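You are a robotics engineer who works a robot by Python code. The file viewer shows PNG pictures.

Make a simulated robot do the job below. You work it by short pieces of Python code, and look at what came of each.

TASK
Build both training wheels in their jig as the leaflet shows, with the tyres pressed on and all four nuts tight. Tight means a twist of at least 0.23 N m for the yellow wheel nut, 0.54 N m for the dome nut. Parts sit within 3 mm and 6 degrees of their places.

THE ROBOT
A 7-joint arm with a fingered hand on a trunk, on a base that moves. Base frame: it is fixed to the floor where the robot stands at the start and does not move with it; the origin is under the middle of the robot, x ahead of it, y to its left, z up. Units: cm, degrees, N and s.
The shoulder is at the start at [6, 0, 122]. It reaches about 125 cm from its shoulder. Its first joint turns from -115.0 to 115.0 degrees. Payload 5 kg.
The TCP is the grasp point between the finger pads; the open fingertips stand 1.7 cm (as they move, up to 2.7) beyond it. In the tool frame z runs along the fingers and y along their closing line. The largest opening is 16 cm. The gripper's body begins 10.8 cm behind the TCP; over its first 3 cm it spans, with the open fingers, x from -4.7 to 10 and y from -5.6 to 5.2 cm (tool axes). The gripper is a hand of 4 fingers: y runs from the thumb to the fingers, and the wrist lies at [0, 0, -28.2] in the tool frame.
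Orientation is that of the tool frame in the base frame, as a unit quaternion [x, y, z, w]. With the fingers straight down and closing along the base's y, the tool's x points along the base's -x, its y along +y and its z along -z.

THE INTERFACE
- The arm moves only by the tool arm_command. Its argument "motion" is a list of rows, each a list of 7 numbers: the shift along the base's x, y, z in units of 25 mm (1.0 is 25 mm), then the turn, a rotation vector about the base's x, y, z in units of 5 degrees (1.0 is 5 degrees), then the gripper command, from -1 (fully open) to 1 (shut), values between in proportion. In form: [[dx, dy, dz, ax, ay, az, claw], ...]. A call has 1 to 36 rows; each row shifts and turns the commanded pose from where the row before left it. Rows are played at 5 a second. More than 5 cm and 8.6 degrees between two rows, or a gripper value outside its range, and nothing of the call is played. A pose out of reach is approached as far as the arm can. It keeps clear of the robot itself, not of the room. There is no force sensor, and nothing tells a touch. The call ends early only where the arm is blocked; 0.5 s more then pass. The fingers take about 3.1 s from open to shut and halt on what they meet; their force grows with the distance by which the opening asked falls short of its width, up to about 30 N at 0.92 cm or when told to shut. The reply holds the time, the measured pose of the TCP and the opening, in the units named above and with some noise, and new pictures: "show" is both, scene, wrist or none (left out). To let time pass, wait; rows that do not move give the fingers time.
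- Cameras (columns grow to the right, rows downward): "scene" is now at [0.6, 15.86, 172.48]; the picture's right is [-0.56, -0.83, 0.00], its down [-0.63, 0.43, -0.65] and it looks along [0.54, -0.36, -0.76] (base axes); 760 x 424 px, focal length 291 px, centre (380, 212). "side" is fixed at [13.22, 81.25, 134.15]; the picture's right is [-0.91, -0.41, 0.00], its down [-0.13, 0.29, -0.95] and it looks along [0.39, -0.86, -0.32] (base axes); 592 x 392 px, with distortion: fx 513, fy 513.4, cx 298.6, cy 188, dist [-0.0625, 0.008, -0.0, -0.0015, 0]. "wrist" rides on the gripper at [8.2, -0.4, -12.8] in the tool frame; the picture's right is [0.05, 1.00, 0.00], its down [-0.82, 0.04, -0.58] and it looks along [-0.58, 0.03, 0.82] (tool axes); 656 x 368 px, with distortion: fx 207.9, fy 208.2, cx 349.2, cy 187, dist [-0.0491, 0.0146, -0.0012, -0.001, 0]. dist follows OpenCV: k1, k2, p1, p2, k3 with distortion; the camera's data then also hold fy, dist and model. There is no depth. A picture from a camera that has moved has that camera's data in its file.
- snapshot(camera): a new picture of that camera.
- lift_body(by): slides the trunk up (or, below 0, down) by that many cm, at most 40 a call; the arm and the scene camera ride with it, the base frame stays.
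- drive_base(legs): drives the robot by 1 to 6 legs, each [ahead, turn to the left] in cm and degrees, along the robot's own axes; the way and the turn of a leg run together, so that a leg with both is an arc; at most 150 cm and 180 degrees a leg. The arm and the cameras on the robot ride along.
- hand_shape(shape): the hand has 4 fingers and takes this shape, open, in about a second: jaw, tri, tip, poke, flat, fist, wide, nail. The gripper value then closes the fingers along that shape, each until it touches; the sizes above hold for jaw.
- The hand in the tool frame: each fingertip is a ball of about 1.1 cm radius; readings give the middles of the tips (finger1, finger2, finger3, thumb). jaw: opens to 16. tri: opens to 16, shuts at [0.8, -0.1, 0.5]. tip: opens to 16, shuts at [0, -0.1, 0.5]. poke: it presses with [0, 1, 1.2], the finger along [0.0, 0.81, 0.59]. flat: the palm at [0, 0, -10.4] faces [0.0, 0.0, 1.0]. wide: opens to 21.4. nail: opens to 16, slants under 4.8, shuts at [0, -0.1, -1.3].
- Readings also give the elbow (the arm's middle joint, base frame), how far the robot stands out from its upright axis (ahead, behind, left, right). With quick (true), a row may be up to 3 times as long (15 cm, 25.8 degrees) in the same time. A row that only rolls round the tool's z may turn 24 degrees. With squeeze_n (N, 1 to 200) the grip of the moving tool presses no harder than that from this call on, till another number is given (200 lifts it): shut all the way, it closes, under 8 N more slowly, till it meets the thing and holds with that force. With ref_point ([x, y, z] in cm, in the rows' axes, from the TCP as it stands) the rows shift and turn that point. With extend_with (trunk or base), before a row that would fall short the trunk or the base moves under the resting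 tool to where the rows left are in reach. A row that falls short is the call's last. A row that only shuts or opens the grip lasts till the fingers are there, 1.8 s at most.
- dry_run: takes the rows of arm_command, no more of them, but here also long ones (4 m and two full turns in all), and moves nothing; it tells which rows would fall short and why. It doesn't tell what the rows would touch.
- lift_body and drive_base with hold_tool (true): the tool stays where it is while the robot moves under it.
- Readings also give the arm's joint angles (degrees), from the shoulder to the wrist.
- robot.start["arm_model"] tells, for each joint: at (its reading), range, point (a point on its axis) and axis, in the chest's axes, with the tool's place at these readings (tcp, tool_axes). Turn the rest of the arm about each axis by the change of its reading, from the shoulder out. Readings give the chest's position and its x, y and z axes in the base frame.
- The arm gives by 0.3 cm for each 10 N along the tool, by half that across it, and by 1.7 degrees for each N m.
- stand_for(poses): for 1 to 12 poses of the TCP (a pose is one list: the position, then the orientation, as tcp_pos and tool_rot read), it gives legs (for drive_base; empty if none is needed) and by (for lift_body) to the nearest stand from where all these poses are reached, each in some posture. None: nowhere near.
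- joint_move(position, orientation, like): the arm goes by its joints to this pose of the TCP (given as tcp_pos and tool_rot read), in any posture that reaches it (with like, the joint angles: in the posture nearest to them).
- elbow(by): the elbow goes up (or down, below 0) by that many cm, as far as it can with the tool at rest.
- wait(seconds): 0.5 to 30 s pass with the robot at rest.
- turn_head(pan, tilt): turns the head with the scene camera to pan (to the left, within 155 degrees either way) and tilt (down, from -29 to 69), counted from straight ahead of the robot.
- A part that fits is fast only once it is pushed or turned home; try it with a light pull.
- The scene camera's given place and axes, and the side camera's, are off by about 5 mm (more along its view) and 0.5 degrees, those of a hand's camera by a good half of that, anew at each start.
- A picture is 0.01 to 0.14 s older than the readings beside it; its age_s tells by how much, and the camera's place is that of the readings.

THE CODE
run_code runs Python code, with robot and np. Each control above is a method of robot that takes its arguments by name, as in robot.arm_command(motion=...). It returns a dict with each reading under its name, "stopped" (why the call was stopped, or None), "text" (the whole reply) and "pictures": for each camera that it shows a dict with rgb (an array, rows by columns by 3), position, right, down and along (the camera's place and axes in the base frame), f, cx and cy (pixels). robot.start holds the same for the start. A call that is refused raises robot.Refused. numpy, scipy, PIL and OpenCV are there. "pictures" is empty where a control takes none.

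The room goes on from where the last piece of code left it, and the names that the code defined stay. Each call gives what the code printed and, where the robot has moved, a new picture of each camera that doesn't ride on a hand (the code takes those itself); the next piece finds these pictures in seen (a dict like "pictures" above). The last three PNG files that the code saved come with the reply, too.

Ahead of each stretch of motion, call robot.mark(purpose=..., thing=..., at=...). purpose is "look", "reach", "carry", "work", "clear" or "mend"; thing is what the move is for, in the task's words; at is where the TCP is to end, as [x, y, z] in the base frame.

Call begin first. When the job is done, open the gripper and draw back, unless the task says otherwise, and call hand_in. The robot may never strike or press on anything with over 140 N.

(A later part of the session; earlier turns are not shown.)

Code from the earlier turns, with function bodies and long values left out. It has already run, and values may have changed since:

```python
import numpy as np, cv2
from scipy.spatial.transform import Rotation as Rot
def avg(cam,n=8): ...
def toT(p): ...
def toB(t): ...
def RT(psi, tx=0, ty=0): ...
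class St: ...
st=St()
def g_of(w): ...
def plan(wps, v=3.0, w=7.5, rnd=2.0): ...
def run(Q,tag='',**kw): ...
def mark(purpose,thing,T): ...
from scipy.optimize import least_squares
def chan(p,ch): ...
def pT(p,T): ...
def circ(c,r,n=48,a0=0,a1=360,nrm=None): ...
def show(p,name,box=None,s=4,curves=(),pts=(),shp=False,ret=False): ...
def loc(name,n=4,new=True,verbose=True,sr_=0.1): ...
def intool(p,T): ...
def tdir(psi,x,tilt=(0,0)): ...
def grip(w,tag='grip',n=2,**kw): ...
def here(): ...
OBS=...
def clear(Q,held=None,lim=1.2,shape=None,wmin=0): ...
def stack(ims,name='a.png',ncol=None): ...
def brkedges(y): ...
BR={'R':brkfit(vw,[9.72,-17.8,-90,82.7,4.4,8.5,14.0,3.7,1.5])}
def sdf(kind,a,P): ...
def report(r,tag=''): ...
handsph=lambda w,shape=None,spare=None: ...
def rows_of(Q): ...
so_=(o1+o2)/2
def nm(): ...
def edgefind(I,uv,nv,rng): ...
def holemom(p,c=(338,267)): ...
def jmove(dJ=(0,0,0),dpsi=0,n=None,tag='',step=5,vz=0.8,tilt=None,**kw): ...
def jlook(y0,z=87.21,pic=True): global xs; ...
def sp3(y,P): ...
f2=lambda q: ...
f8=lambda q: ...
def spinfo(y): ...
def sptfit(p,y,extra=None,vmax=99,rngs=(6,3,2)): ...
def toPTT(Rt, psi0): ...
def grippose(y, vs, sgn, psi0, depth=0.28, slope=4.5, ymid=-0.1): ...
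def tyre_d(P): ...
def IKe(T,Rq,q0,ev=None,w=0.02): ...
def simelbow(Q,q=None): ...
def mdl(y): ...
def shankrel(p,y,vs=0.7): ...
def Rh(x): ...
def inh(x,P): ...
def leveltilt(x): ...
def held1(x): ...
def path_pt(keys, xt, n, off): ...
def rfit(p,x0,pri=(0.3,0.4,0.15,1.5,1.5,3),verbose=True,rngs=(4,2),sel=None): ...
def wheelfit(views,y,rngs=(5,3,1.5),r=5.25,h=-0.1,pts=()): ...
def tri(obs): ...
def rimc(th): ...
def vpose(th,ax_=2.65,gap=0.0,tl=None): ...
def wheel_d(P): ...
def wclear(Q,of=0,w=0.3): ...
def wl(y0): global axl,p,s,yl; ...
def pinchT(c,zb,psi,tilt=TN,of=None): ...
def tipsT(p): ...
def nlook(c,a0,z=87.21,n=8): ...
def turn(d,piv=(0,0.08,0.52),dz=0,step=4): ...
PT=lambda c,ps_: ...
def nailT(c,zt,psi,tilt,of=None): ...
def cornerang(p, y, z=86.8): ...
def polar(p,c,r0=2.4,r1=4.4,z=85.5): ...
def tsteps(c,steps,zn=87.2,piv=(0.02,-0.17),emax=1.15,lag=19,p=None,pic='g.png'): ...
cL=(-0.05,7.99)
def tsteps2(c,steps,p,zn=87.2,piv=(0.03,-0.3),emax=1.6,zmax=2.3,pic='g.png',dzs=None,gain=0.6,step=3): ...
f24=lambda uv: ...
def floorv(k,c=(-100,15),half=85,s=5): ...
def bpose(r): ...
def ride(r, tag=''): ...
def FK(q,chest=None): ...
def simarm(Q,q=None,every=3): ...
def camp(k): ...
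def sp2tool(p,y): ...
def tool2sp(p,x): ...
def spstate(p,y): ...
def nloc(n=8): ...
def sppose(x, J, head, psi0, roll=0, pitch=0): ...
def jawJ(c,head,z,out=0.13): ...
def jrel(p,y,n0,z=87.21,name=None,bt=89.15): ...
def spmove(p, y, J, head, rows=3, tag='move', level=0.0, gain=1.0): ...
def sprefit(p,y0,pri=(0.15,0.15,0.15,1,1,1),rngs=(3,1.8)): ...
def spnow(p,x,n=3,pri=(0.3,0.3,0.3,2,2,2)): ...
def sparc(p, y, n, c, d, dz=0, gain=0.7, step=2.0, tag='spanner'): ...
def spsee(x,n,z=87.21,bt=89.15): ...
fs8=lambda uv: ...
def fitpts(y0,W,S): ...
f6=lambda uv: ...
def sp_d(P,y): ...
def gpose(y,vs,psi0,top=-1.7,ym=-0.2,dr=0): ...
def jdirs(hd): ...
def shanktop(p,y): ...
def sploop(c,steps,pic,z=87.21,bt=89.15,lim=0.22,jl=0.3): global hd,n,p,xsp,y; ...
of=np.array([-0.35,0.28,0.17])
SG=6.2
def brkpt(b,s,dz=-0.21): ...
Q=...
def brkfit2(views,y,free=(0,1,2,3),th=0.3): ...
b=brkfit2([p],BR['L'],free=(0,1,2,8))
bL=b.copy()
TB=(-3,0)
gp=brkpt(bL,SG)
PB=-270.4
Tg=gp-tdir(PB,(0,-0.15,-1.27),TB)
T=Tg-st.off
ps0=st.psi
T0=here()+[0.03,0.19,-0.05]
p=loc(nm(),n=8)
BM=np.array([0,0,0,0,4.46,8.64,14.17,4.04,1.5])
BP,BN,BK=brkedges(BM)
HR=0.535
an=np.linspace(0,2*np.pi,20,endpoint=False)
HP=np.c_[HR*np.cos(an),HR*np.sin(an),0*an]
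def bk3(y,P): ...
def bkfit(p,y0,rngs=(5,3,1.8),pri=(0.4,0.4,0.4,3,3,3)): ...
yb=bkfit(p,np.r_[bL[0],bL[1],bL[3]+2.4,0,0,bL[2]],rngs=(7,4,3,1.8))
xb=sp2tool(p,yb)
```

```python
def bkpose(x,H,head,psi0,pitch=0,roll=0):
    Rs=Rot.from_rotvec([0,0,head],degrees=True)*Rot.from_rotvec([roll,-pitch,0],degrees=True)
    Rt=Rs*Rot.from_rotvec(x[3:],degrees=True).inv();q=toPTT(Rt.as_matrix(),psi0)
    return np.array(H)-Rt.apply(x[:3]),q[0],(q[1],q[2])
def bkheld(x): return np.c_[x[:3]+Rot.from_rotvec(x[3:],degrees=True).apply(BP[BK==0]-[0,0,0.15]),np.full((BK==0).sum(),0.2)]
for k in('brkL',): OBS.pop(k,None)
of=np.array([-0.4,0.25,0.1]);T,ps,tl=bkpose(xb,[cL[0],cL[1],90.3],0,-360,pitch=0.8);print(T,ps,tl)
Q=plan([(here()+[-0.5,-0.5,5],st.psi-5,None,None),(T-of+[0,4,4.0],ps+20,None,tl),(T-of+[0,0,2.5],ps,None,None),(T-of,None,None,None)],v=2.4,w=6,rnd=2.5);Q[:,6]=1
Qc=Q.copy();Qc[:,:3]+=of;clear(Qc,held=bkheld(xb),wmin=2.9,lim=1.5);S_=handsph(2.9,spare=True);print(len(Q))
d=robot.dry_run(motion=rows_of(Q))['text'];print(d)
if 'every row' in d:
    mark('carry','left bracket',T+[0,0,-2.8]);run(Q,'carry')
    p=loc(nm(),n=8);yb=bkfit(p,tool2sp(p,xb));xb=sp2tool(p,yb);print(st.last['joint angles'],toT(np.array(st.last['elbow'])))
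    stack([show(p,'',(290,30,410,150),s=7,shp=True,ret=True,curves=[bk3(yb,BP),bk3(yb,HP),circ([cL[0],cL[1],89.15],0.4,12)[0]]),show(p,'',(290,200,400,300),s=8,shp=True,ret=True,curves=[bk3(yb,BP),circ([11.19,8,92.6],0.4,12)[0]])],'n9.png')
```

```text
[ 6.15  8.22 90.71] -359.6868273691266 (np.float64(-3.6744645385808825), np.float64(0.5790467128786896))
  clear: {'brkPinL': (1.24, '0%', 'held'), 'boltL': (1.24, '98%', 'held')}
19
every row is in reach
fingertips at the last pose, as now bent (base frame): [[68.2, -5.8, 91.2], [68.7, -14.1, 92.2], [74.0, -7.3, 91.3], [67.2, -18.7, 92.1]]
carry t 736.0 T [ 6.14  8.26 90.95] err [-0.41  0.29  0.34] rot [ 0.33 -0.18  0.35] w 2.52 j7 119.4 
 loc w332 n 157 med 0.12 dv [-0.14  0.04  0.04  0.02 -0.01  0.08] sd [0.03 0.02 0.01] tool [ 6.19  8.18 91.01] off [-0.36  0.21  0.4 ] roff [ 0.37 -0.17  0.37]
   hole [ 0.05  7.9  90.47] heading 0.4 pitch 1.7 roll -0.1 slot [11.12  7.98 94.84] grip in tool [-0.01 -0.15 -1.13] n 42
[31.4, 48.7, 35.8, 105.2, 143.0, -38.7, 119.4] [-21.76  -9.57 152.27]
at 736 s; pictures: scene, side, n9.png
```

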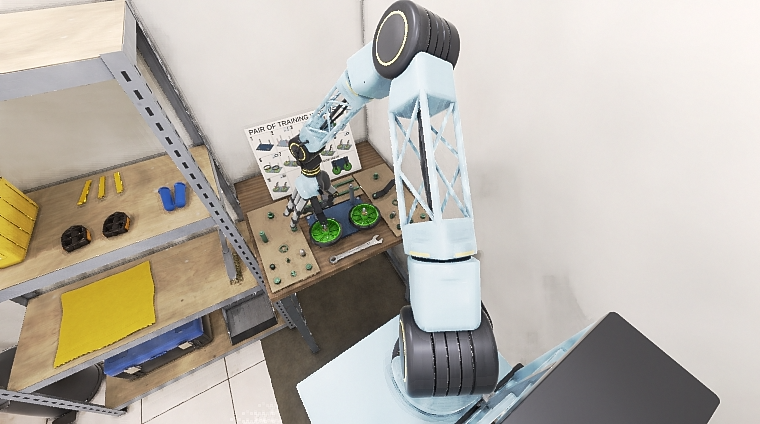

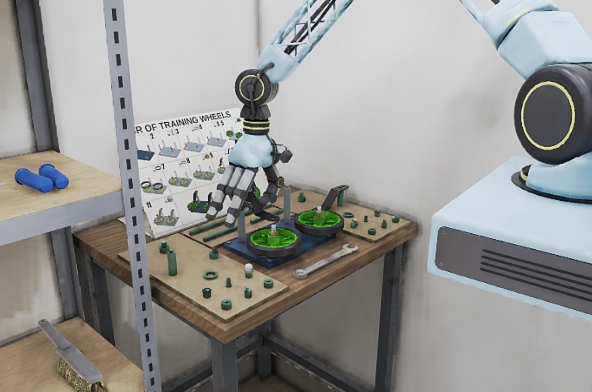

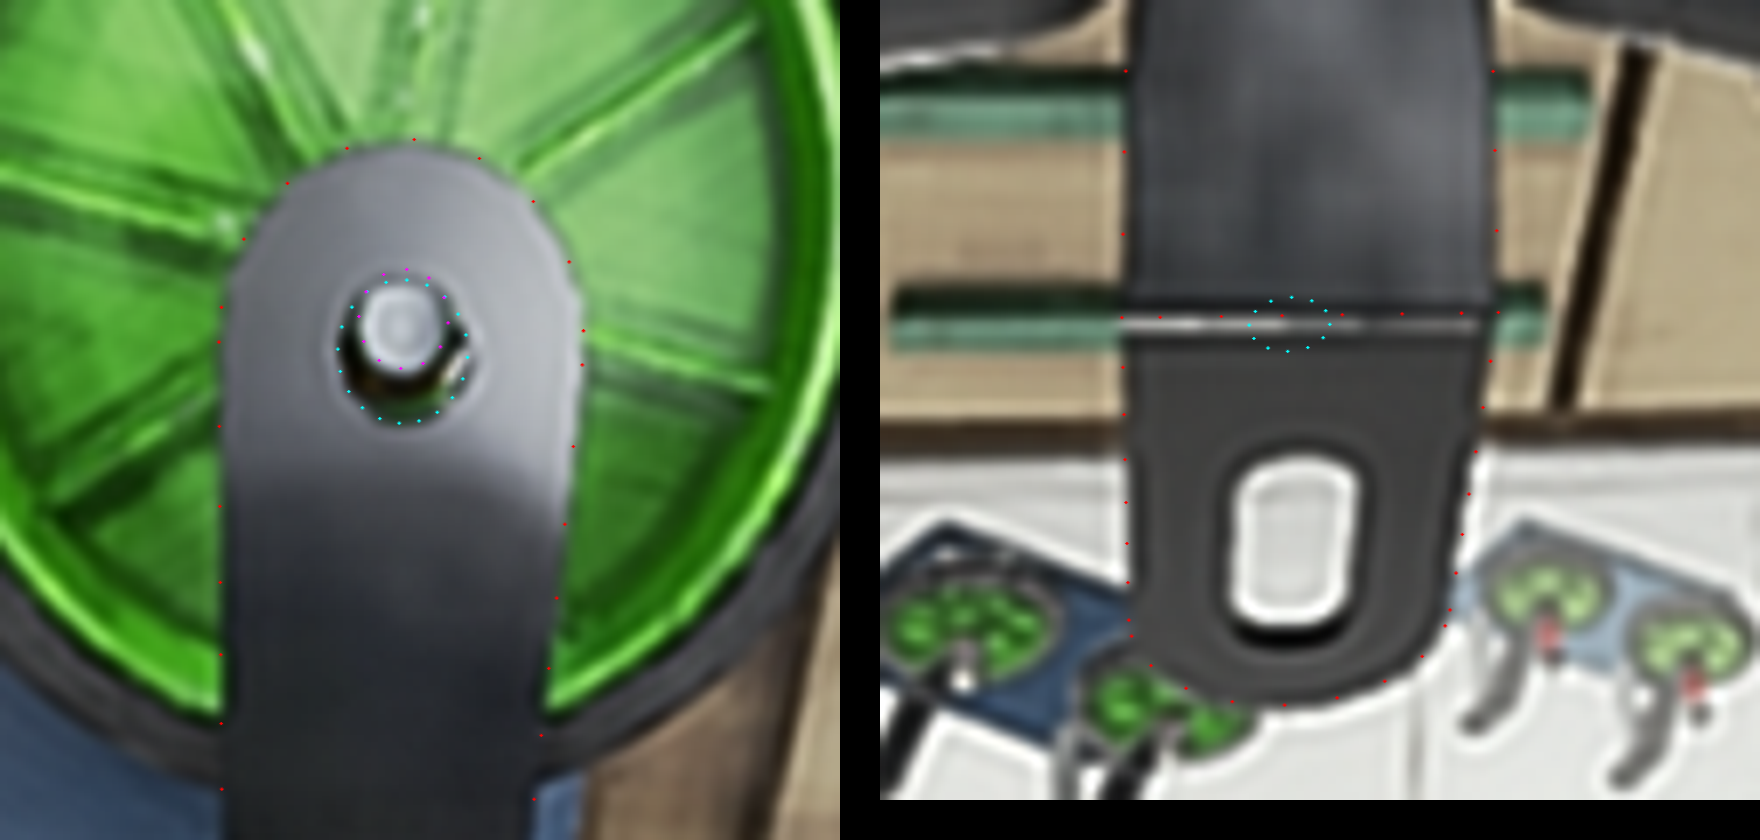

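```python
def tipfit(p,c,z=89.15,r=0.42,thr=1.0):
    c=np.array(c[:2],float);I=np.ascontiguousarray(np.asarray(p['rgb'],np.float32).min(2));an=np.linspace(0,2*np.pi,24,endpoint=False);N=np.c_[np.cos(an),np.sin(an),0*an];rr=r
    for rng in(2.5,1.5):
        P=np.r_[c,z]+rr*N;uv=pT(p,P);dn=pT(p,P+0.03*N)-uv;nv=dn/np.linalg.norm(dn,axis=1)[:,None];d,ok=edgefind(I/thr,uv,nv,rng);E=uv+nv*d[:,None]
        so=least_squares(lambda q:np.r_[((pT(p,np.r_[q[:2],z]+q[2]*N)-E)*nv).sum(1)[ok],(q[2]-r)/0.03],np.r_[c,rr],loss='cauchy',f_scale=0.3,x_scale=.02);c,rr=so.x[:2],so.x[2]
    print('   tip',c.round(2),'r %.2f'%rr,'n',ok.sum());return c
def bkmove(p,yb,H,head,rows=4,tag='set',dpitch=0):
    R=Rot.from_rotvec(yb[3:],degrees=True);a=R.apply([1,0,0]);hd=np.degrees(np.arctan2(a[1],a[0]));xj=intool(p,yb[:3]);c0=here()+tdir(st.psi,xj,st.tilt);d=np.array(H)-yb[:3];dp=head-hd
    sp=np.ones(rows)
    if rows>2: sp[0]=sp[-1]=0.5
    t=np.cumsum(sp)/sp.sum();Q=[]
    for a in t:
        k=min(1,2.5*a);tl=np.array(st.tilt)+[0,dpitch*a];Q.append(np.r_[c0+d*[k,k,a]-tdir(st.psi+dp*k,xj,tl),st.psi+dp*k,tl,st.g])
    return run(np.array(Q),tag)
def bksee(xb,c,v0,name):
    p=loc(nm(),n=8,verbose=False);yb=bkfit(p,tool2sp(p,xb));c=tipfit(p,c);print('   off',st.off,st.last['fingertips'][1],st.last['fingertips'][3])
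    stack([show(p,'',(290,30,410,150),s=6,shp=True,ret=True,curves=[bk3(yb,BP),bk3(yb,HP),circ([c[0],c[1],89.15],0.42,12)[0]]),show(p,'',(290,200,400,300),s=7,shp=True,ret=True,curves=[bk3(yb,BP),circ([11.19,v0,92.6],0.4,12)[0]])],name)
    return p,yb,sp2tool(p,yb),c
ct=tipfit(p,[0.01,7.96])
bkmove(p,yb,[ct[0],ct[1],89.45],0.2)
p,yb,xb,ct=bksee(xb,ct,8,'o1.png')
```

```text
tip [0.04 7.97] r 0.36 n 24
set t 737.4 T [ 6.22  8.33 89.91] err [-0.32  0.31  0.32] rot [ 0.3  -0.05  0.05] w 2.52 j7 120.2 
   hole [ 0.12  8.04 89.31] heading 0.1 pitch 1.6 roll 0.1 slot [11.2   8.04 93.66] grip in tool [-0.03 -0.15 -1.11] n 42
   tip [0.01 8.02] r 0.39 n 24
   off [-0.29  0.25  0.27] [0.02, 2.22, -1.26] [0.01, -2.63, -1.46]
at 737 s; pictures: scene, side, o1.png
```

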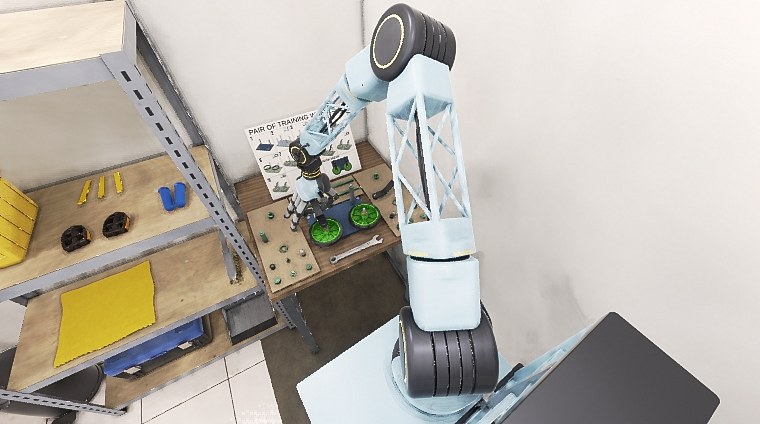

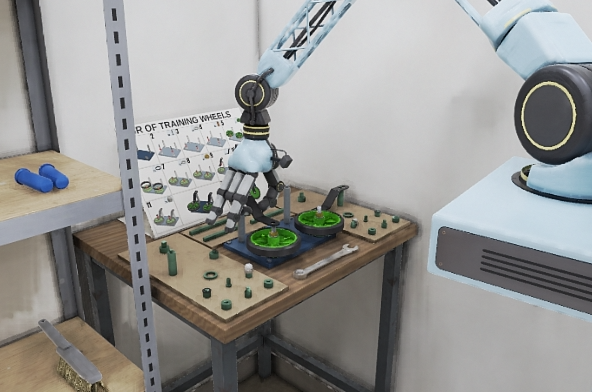

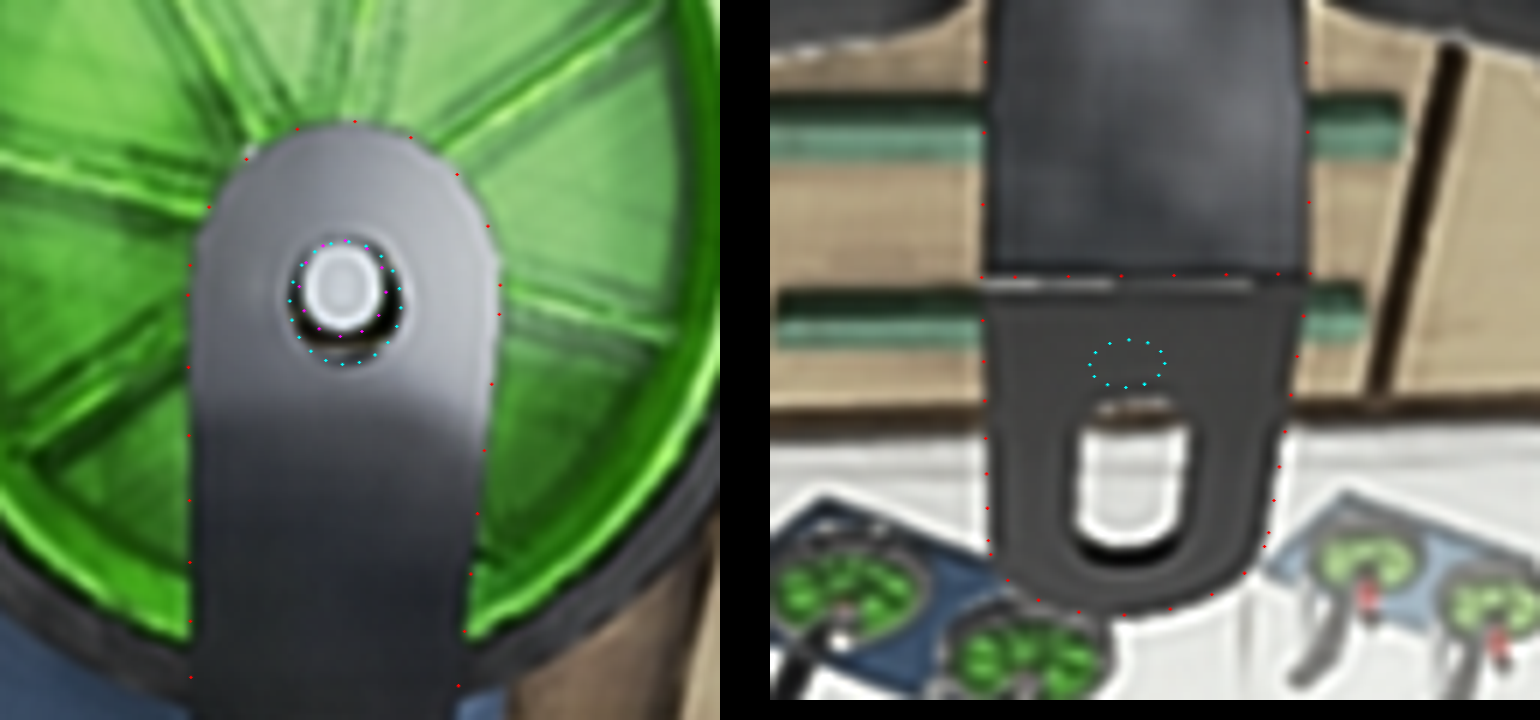

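```python
bkmove(p,yb,[ct[0]+0.0,ct[1]-0.02,88.35],0.0)
p,yb,xb,ct=bksee(xb,ct,8,'o2.png')
```

```text
set t 738.4 T [ 6.04  8.19 88.62] err [-0.39  0.22 -0.01] rot [0.28 0.06 0.11] w 2.52 j7 120.6 
   hole [ 0.11  8.05 88.04] heading 0.1 pitch 2.2 roll 0.4 slot [11.14  8.04 92.51] grip in tool [-0.11 -0.15 -1.04] n 40
   tip [-0.05  8.01] r 0.39 n 24
   off [-0.3   0.29  0.1 ] [0.02, 2.22, -1.26] [0.01, -2.63, -1.46]
at 738 s; pictures: scene, side, o2.png
```

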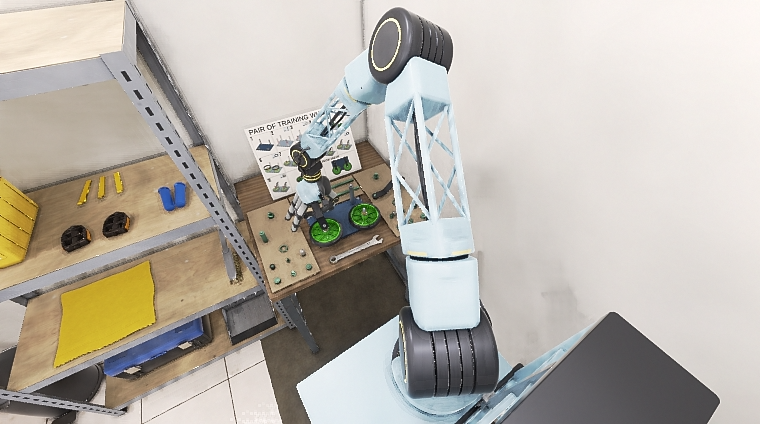

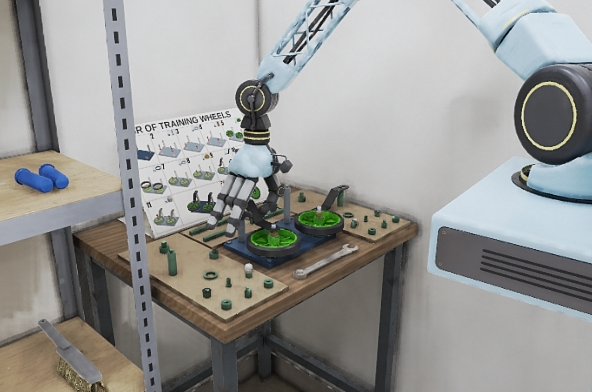

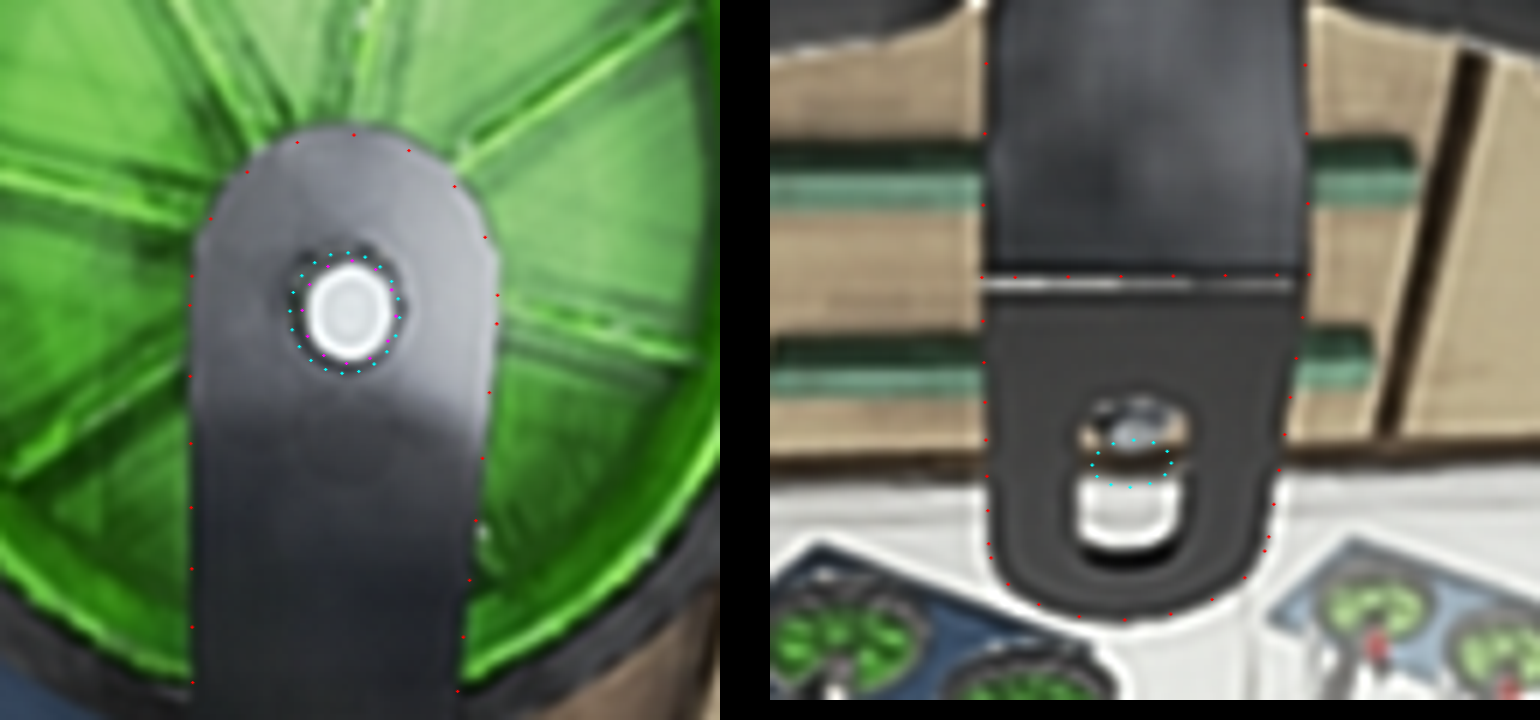

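```python
xb=sp2tool(camp('w333'),bkfit(camp('w333'),np.r_[0.12,8.04,89.31,0,-1.6,0.1]));yb=tool2sp(p,xb);print(yb)
bkmove(p,yb,[0.0,8.0,87.45],0.0)
p,yb,xb2,ct=bksee(xb,ct,8,'o3.png')
```

```text
hole [ 0.12  8.04 89.31] heading 0.1 pitch 1.6 roll 0.2 slot [11.2   8.04 93.66] grip in tool [-0.03 -0.15 -1.11] n 42
[ 0.01  8.04 88.18  0.18 -1.51  0.05]
set t 739.7 T [ 6.19  8.35 88.01] err [-0.23  0.42  0.12] rot [ 0.3  -0.05  0.16] w 2.46 j7 120.8 
   hole [ 0.08  8.03 87.55] heading 0.8 pitch 0.4 roll 3.8 slot [11.25  7.91 91.66] grip in tool [-0.01 -0.18 -1.03] n 48
   tip [0.02 8.02] r 0.40 n 24
   off [-0.17  0.33  0.16] [0.02, 2.22, -1.26] [-0.02, -2.65, -1.32]
at 740 s; pictures: scene, side, o3.png
```

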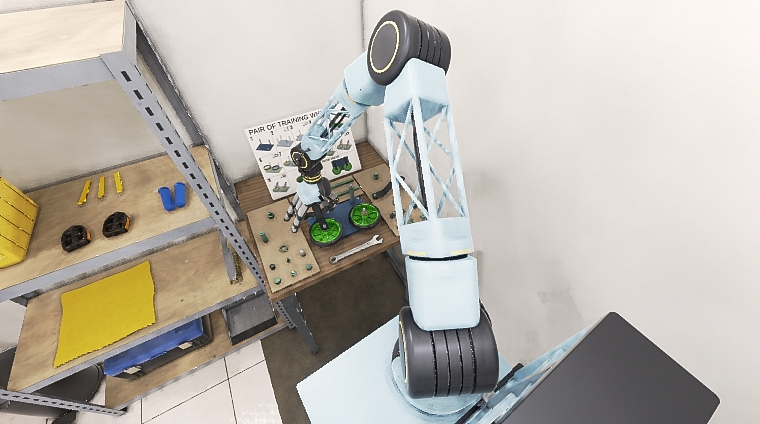

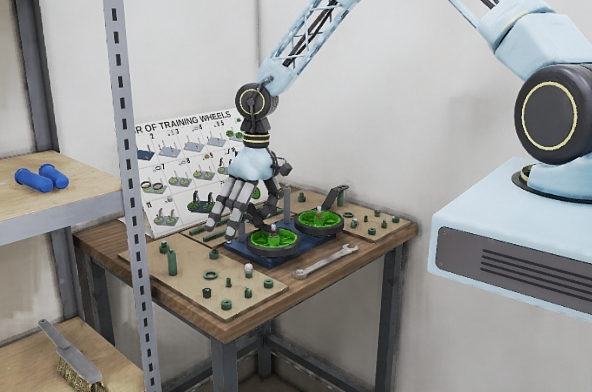

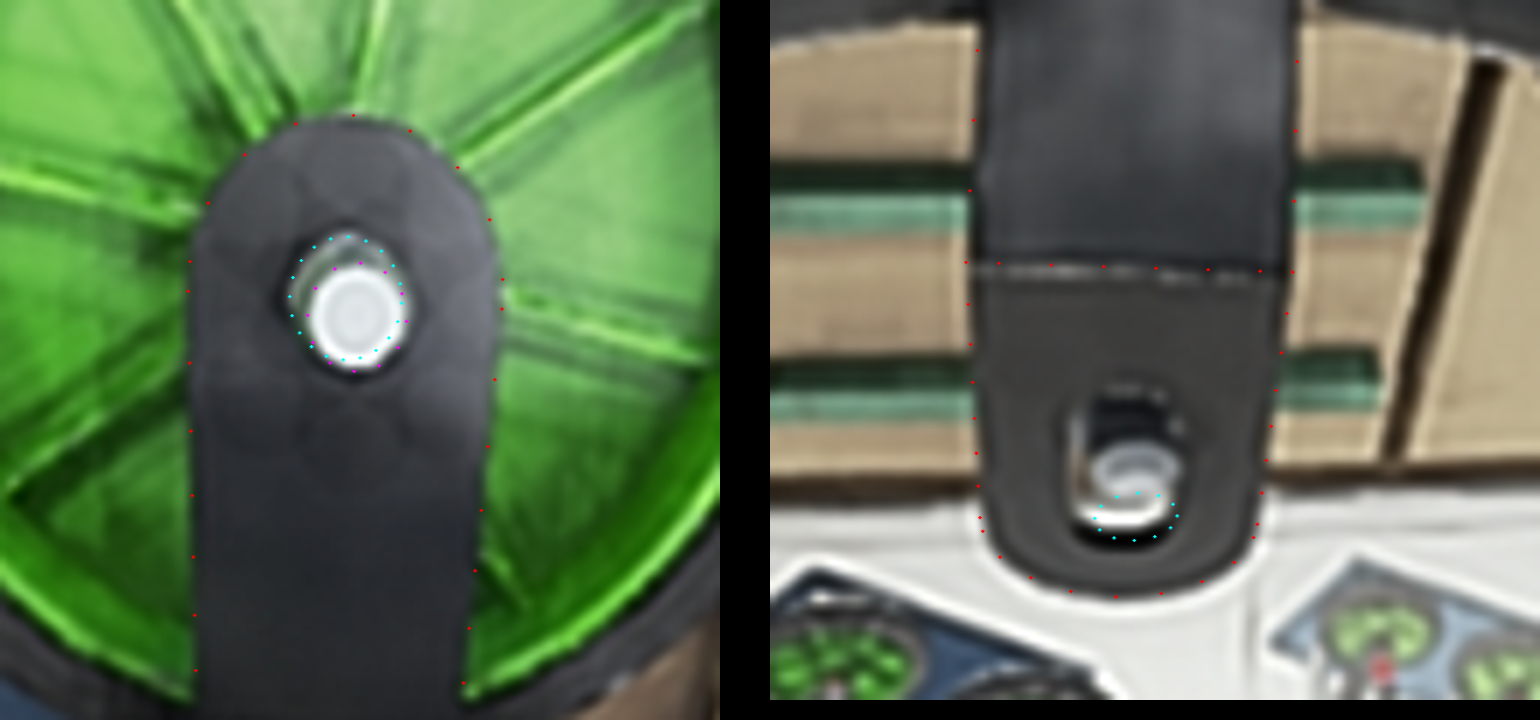

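```python
mark('clear','left bracket',here()+[0,0,6]);grip(4.2,n=3)
p=loc(nm(),n=8,verbose=False);yb=bkfit(p,np.r_[0,8,87.52,0,0,0]);ct=tipfit(p,ct);s=avg('side',6)
yw,ax=wheelfit([(p,np.zeros(2),0.7,3,1.5),(s,so_,1.5,10,0.6)],[0,8,85.9,0,0])
stack([show(p,'',(290,30,410,150),s=6,shp=True,ret=True,curves=[bk3(yb,BP),bk3(yb,HP),circ([ct[0],ct[1],89.15],0.42,12)[0]]),show(p,'',(290,200,400,300),s=7,shp=True,ret=True,curves=[bk3(yb,BP),circ([11.19,8,92.1],0.4,12)[0]])],'o4.png')
```

```text
grip t 741.8 T [ 6.18  8.35 88.05] err [-0.25  0.42  0.16] rot [ 0.3  -0.05  0.16] w 4.13 j7 120.8 
  tips [-0.03, 3.09, -1.19] [0.06, -3.43, -1.48]
   hole [ 0.1   8.04 87.43] heading -0.4 pitch 0.6 roll -0.2 slot [11.25  7.98 91.59] grip in tool [-0.03 -0.19 -0.9 ] n 49
   tip [0.02 8.02] r 0.39 n 24
  rim [-0.05  8.07 85.98 -0.86 -0.71] axis [-0.01  0.01  1.  ] lean 1.1 n [61, 78] 122 head bottom [-0.    8.02 82.63] nut mid [-0.06  8.08 86.95]
at 742 s; pictures: scene, side, o4.png
```

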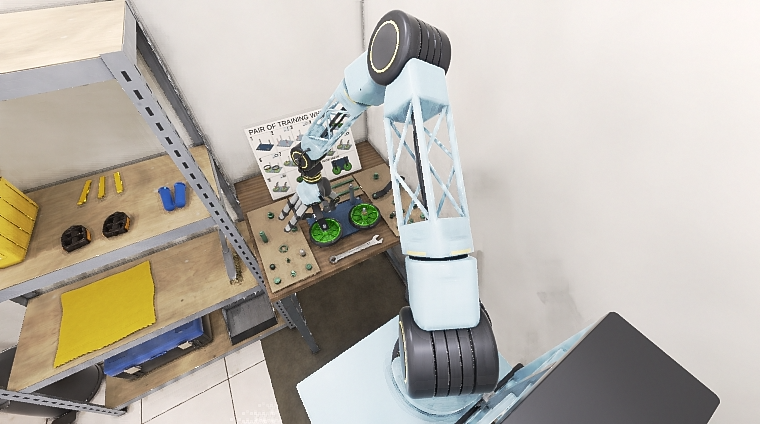

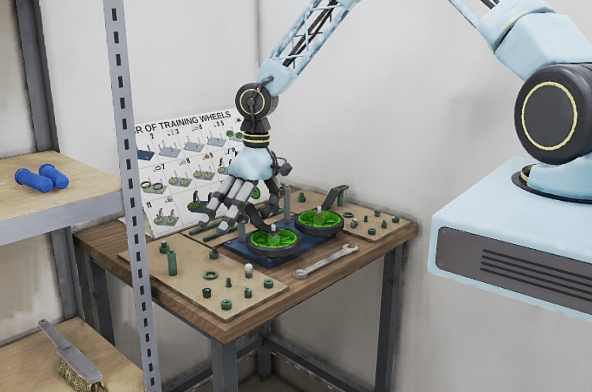

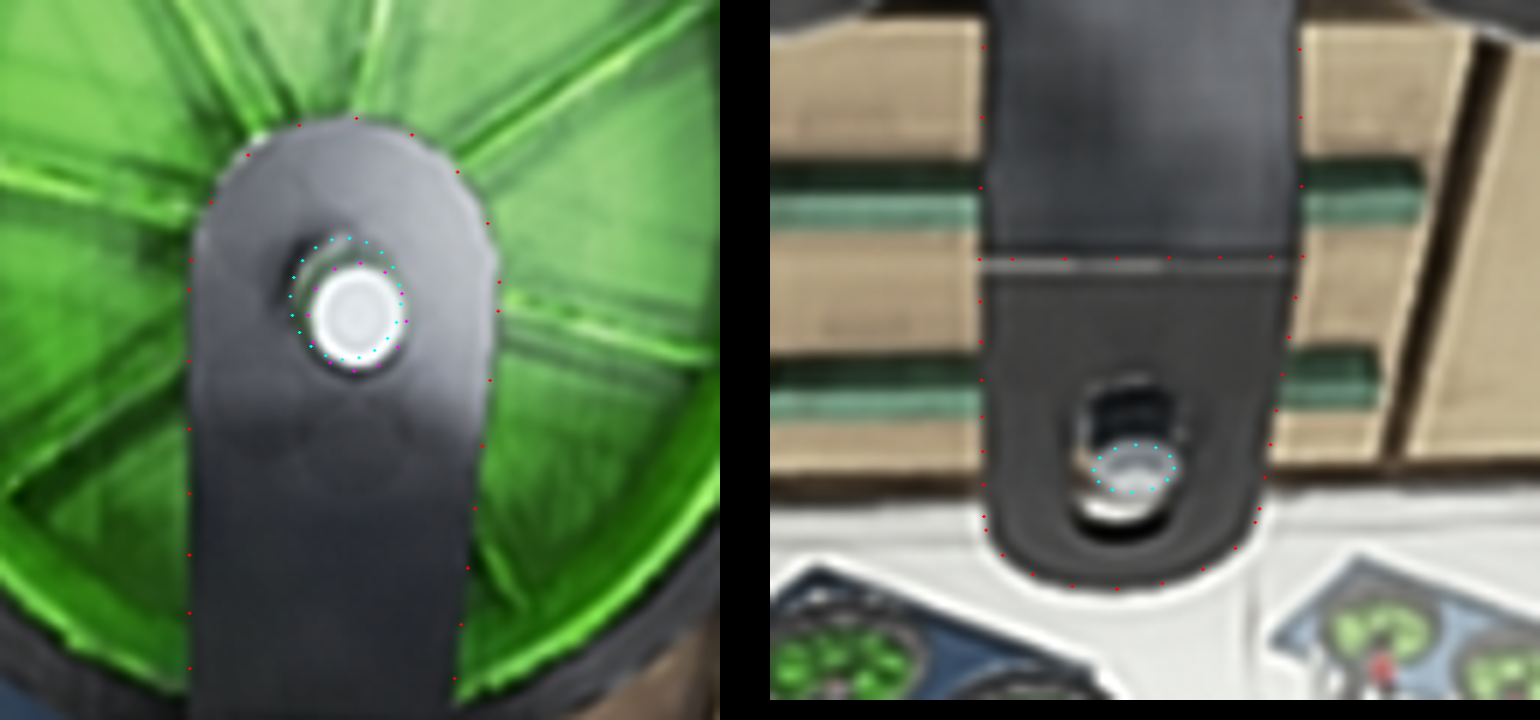

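```python
OBS['brkLj']=('brk',np.array([0.05,8.02,0,87.5,4.46,8.64,14.17,4.04,1.5]));OBS['postL']=('cyl',[11.19,8,0.92,92.15]);OBS['postR']=('cyl',[11.19,-8,0.92,92.15])
def jpath(q0,q1,w=4.2,n=15):
    for a in np.linspace(0,1,n):
        q=q0+(q1-q0)*a;P,R,pts=FK(q);S=handsph(w);X=toT(P+R.apply(S[:,:3]));dd={k:(sdf(kd,ar,X)-S[:,3]).min() for k,(kd,ar) in OBS.items()};k=min(dd,key=dd.get)
        print('%.2f'%a,toT(P).round(0),'elbow',toT(pts[3]).round(0),'wrist',toT(pts[5]).round(0),k,round(dd[k],1))
Qup=plan([(here()+[0,0,6],None,None,None),([1,5,100],None,None,(0,0))],v=3,w=7,rnd=3);qa=simarm(Qup,every=10)
Tj=np.array([4,-13,100.]);qb,pts=IKe(Tj,RT(-90),np.array([15,42,-20,110,22,35,-30.]),ev=2);print(qb.round(0),pts[3])
jpath(qa,qb)
```

```text
0 [   6.    8.   89. -360.] q [ 31.  50.  34. 105. 142. -38. 120.] elbow [-21.  -9. 151.] wrist [  7.   6. 117.] err 0.0
6 [   1.    5.  100. -360.] q [ 37.  36.  39. 113. 146. -42. 118.] elbow [-30.  -9. 160.] wrist [  1.   5. 128.] err 0.0
[ 10.  36. -16. 104.  14.  42. -28.] [-26.32   2.   159.76]
0.00 [  1.   5. 100.] elbow [-30.  -9. 160.] wrist [  1.   5. 128.] boltL 11.1
0.07 [ 5.  2. 99.] elbow [-29.  -8. 160.] wrist [  1.   4. 127.] brkLj 9.0
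0.14 [  9.  -1. 100.] elbow [-29.  -7. 160.] wrist [  2.   3. 127.] brkLj 7.0
0.21 [ 13.  -3. 100.] elbow [-28.  -7. 160.] wrist [  2.   1. 126.] brkLj 5.6
0.29 [ 16.  -4. 101.] elbow [-28.  -6. 160.] wrist [  3.  -0. 126.] brkLj 5.6
0.36 [ 18.  -4. 101.] elbow [-28.  -5. 160.] wrist [  3.  -1. 125.] postR 4.5
0.43 [ 19.  -4. 102.] elbow [-27.  -4. 160.] wrist [  3.  -3. 125.] postR 3.5
0.50 [ 20.  -4. 102.] elbow [-27.  -4. 160.] wrist [  3.  -4. 125.] postR 3.8
0.57 [ 20.  -4. 102.] elbow [-27.  -3. 160.] wrist [  4.  -5. 125.] postR 6.4
0.64 [ 19.  -4. 101.] elbow [-27.  -2. 160.] wrist [  4.  -7. 125.] postR 9.4
0.71 [ 17.  -4. 101.] elbow [-27.  -1. 160.] wrist [  4.  -8. 125.] postR 10.0
0.79 [ 14.  -5. 100.] elbow [-27.  -0. 160.] wrist [  4.  -9. 126.] postR 8.8
0.86 [ 11.  -7. 100.] elbow [-26.   0. 160.] wrist [  4. -11. 127.] postR 7.6
0.93 [  8. -10.  99.] elbow [-26.   1. 160.] wrist [  4. -12. 127.] postR 7.9
1.00 [  4. -13. 100.] elbow [-26.   2. 160.] wrist [  4. -13. 128.] postR 9.2
at 742 s; pictures: none, as the robot has not moved
```

```python
Qup=plan([(here()+[0,0,6],None,None,None),([-1,4,103.5],None,None,(0,0))],v=3,w=7,rnd=3);clear(Qup,lim=0.8,wmin=4.2)
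Tj=np.array([3,-14,103.]);qb,pts=IKe(Tj,RT(-90),qb,ev=2);print(qb.round(1))
gpR=brkpt(BR['R'],SG);mark('reach','right bracket',gpR-[0,0,1.3]);run(Qup,'up')
r=robot.joint_move(position=[float(a) for a in toB(Tj)],orientation=[float(a) for a in RT(-90).as_quat()],like=[float(a) for a in qb])
st.P=toB(Tj);st.R=RT(-90);st.psi=-90.;st.tilt=np.zeros(2);st.last=r;report(r,'unwind');print(r['text'])
```

```text
clear: {'brkLj': (0.26, '0%', [0.0, 3.0, -1.0])}
[ 10.1  33.1 -17.  104.7  13.3  44.1 -28.7]
up t 744.1 T [ -1.16   4.39 103.85] err [-0.16  0.39  0.35] rot [0.57 0.09 0.4 ] w 4.13 j7 114.7 
unwind t 750.8 T [  3.11 -14.01 103.06] err [ 0.11 -0.01  0.06] rot [ 0.25 -0.04 -0.13] w 4.14 j7 -27.8 
t: 750.8
tcp_pos: [57.98, -36.28, 103.06]
tool_rot: [0.812, 0.583, 0.002, -0.001]
width: 4.14
shape: nail
fingertips: [[3.04, 12.32, -1.37], [-0.03, 3.09, -1.19], [-3.04, 12.5, -1.48], [0.06, -3.43, -1.48]]
joint angles: [11.2, 33.0, -15.6, 104.6, 12.3, 44.1, -27.8]
elbow: [32.9, -11.73, 160.98]
trunk travel left (down, up): [-57.3, 41.7]
robot x, y, heading: [-0.32, 3.19, -13.1]
stands out: [79.9, 31.0, 35.0, 35.0]
chest position: [-0.24, 3.5, 121.72]
chest axes: [[0.9735, -0.2285, 0.0], [0.2285, 0.9735, 0.0], [0.0, 0.0, 1.0]]
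head pan, tilt: [-34.1, 49.6]
at 751 s; pictures: scene, side
```

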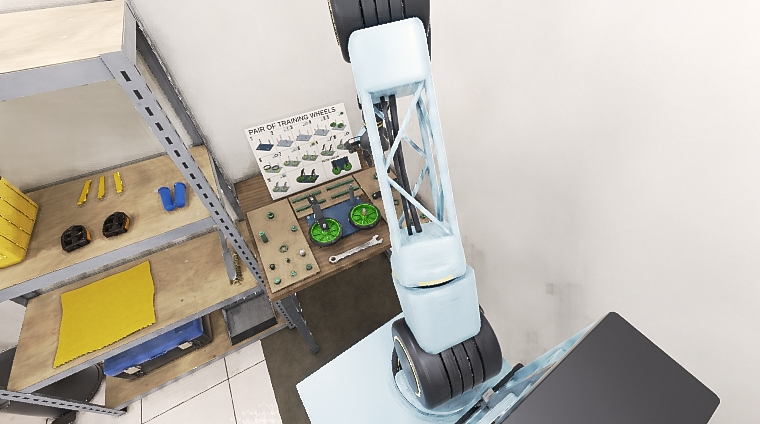

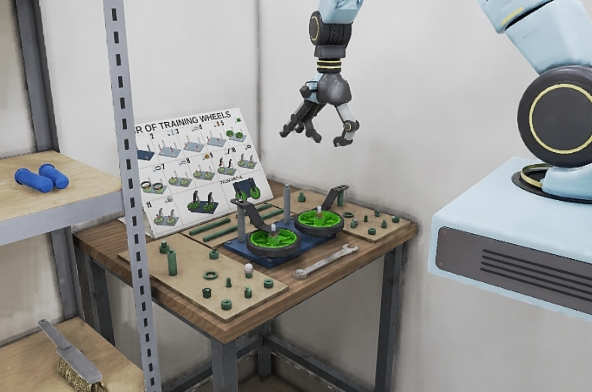

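```python
of=np.array([0.05,0.05,0.15]);PB=-90.1;Tg=gpR-tdir(PB,(0,-0.15,-1.38),TB)
Q=plan([(Tg-of+[-0.5,0.7,9],PB,4.2,TB),(Tg-of+[0,0,3.6],None,None,None)],v=3.2,w=7,rnd=3)
Qc=np.vstack([Q,np.r_[Tg-of,PB,TB,g_of(3.9)]]);Qc[:,:3]+=of;clear(Qc,lim=1.5);print(simelbow(Q))
run(Q,'to bracket')
p=loc(nm(),n=8);b=BR['R'];yb=bkfit(p,np.r_[b[0],b[1],b[3],0,0,b[2]],pri=(0.3,0.3,0.05,0.3,0.3,2));show(p,'o5.png',(220,0,460,300),s=3,shp=True,curves=[bk3(yb,BP),bk3(yb,HP)])
```

```text
clear: {'brkR': (0.19, '96%', [0.0, -3.0, -1.0]), 'wheelR': (1.25, '96%', [-3.0, 12.0, -1.0]), 'holdR': (1.27, '96%', [0.0, -6.0, -2.0])}
(array([ 1.1,  0.3, -1.1, -2.4, -3.9, -5.3, -6.4, -6.9, -7.2]), array([ 22.,  53., -11.,  90.,  17.,  35., -36.]))
to bracket t 753.1 T [  9.84 -24.    85.84] err [-0.04  0.05 -0.19] rot [-0.1   0.11 -0.03] w 4.14 j7 -36.3 
 loc w337 n 129 med 0.12 dv [ 0.12 -0.07  0.08 -0.07  0.05 -0.05] sd [0.03 0.02 0.01] tool [  9.91 -24.25  85.96] off [ 0.03 -0.21 -0.07] roff [-0.1   0.17  0.04]
   hole [  9.64 -17.84  82.47] heading -89.8 pitch 0.1 roll 0.0 slot [  9.69 -29.03  86.52] grip in tool [ 0.21 -0.34  2.  ] n 52
at 753 s; pictures: scene, side, o5.png
```

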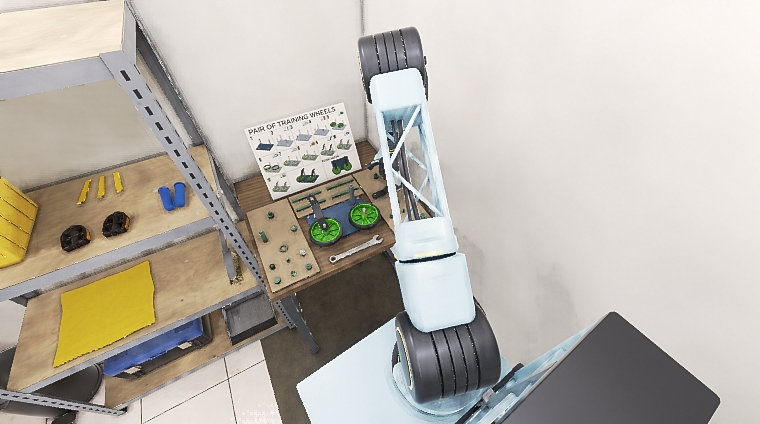

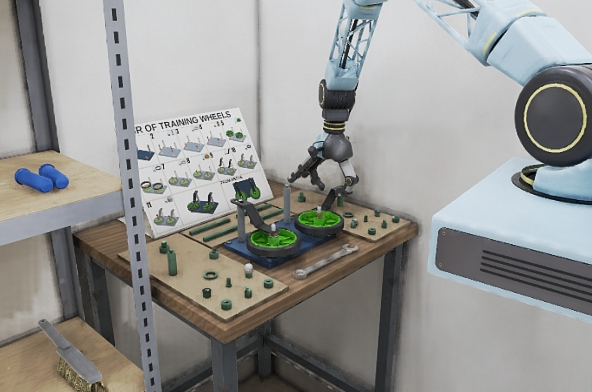

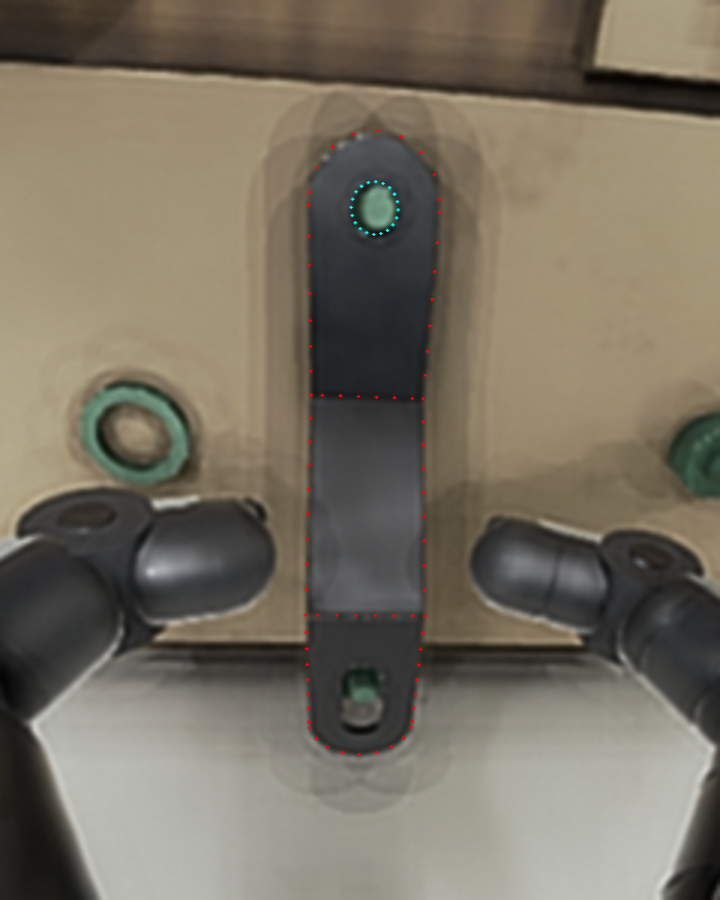

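```python
ybR=yb.copy();gp=bk3(yb,[[SG-0.05,0,1.42]])[0];PB=-89.8;Tg=gp-tdir(PB,(0,-0.12,-1.36),TB);T=Tg-st.off;T0=here();ps0=st.psi
run(np.array([np.r_[T0+(T-T0)*[min(1,2.5*a),min(1,2.5*a),a],ps0+(PB-ps0)*a,TB,g_of(4.2-0.4*a)] for a in(0.15,0.42,0.7,0.9,1)]),'down')
p=loc(nm(),n=8);print(tipsT(p),gp,intool(p,gp))
```

```text
down t 754.4 T [  9.87 -23.72  82.55] err [ 0.05  0.06 -0.06] rot [-0.26  0.08 -0.33] w 3.86 j7 -36.4 
 loc w338 n 88 med 0.08 dv [-0.11  0.    0.1  -0.11  0.12 -0.08] sd [0.04 0.02 0.02] tool [  9.98 -24.02  82.52] off [ 0.16 -0.24 -0.09] roff [-0.18  0.08 -0.26]
[[ 22.05 -21.07  84.37]
 [ 12.78 -24.06  83.83]
 [ 22.2  -27.08  84.55]
 [  6.73 -23.95  83.79]] [  9.67 -23.99  83.89] [ 0.03 -0.25 -1.38]
at 754 s; pictures: scene, side
```

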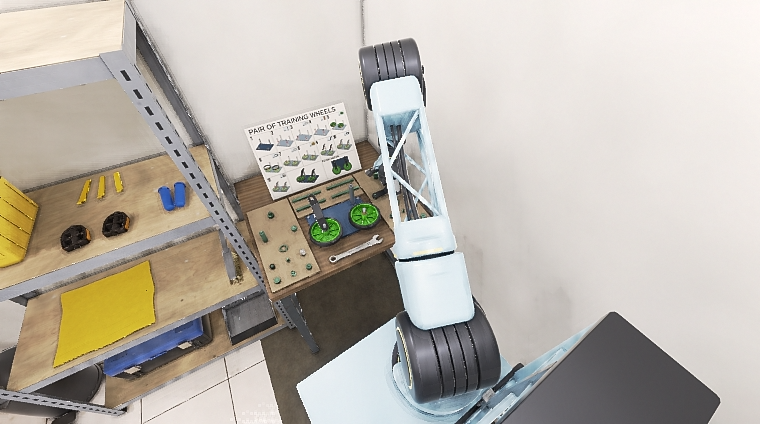

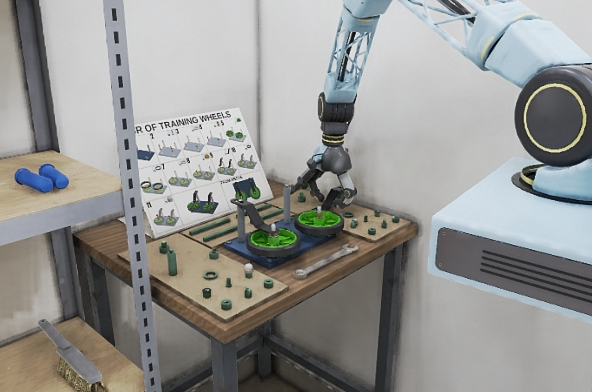

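```python
T0=here()
grip(0,n=4,squeeze_n=8)
run(np.array([np.r_[T0+[0,0,dz],st.psi,st.tilt,1.0] for dz in(0.3,0.8,1.4,2.0,2.4)]),'lift')
p=loc(nm(),n=8);print(st.last['fingertips'])
yb=bkfit(p,ybR+[0.05,0,2.25,0,0,0],rngs=(7,4,3,1.8));xb=sp2tool(p,yb)
show(p,'o6.png',(220,0,460,340),s=3,shp=True,curves=[bk3(yb,BP),bk3(yb,HP)])
```

```text
grip t 756.1 T [  9.86 -23.74  82.56] err [ 0.03  0.05 -0.05] rot [-0.33 -0.01 -0.33] w 2.52 j7 -36.4 
  tips [-0.02, 2.19, -1.2] [-0.03, -2.68, -1.4]
lift t 757.6 T [  9.84 -23.74  85.06] err [0.01 0.04 0.05] rot [-0.33 -0.01 -0.33] w 2.49 j7 -36.0 
 loc w339 n 116 med 0.12 dv [ 0.05 -0.1  -0.05 -0.03  0.11 -0.03] sd [0.03 0.02 0.01] tool [  9.99 -23.97  85.08] off [ 0.16 -0.18  0.07] roff [-0.19  0.15 -0.25]
[[2.99, 9.51, 0.36], [-0.02, 2.19, -1.2], [-3.07, 9.42, 0.6], [-0.03, -2.68, -1.4]]
   hole [  9.76 -17.88  84.79] heading -90.0 pitch 1.0 roll 0.1 slot [  9.75 -29.    89.02] grip in tool [-0.1  -0.17 -1.3 ] n 53
at 758 s; pictures: scene, side, o6.png
```

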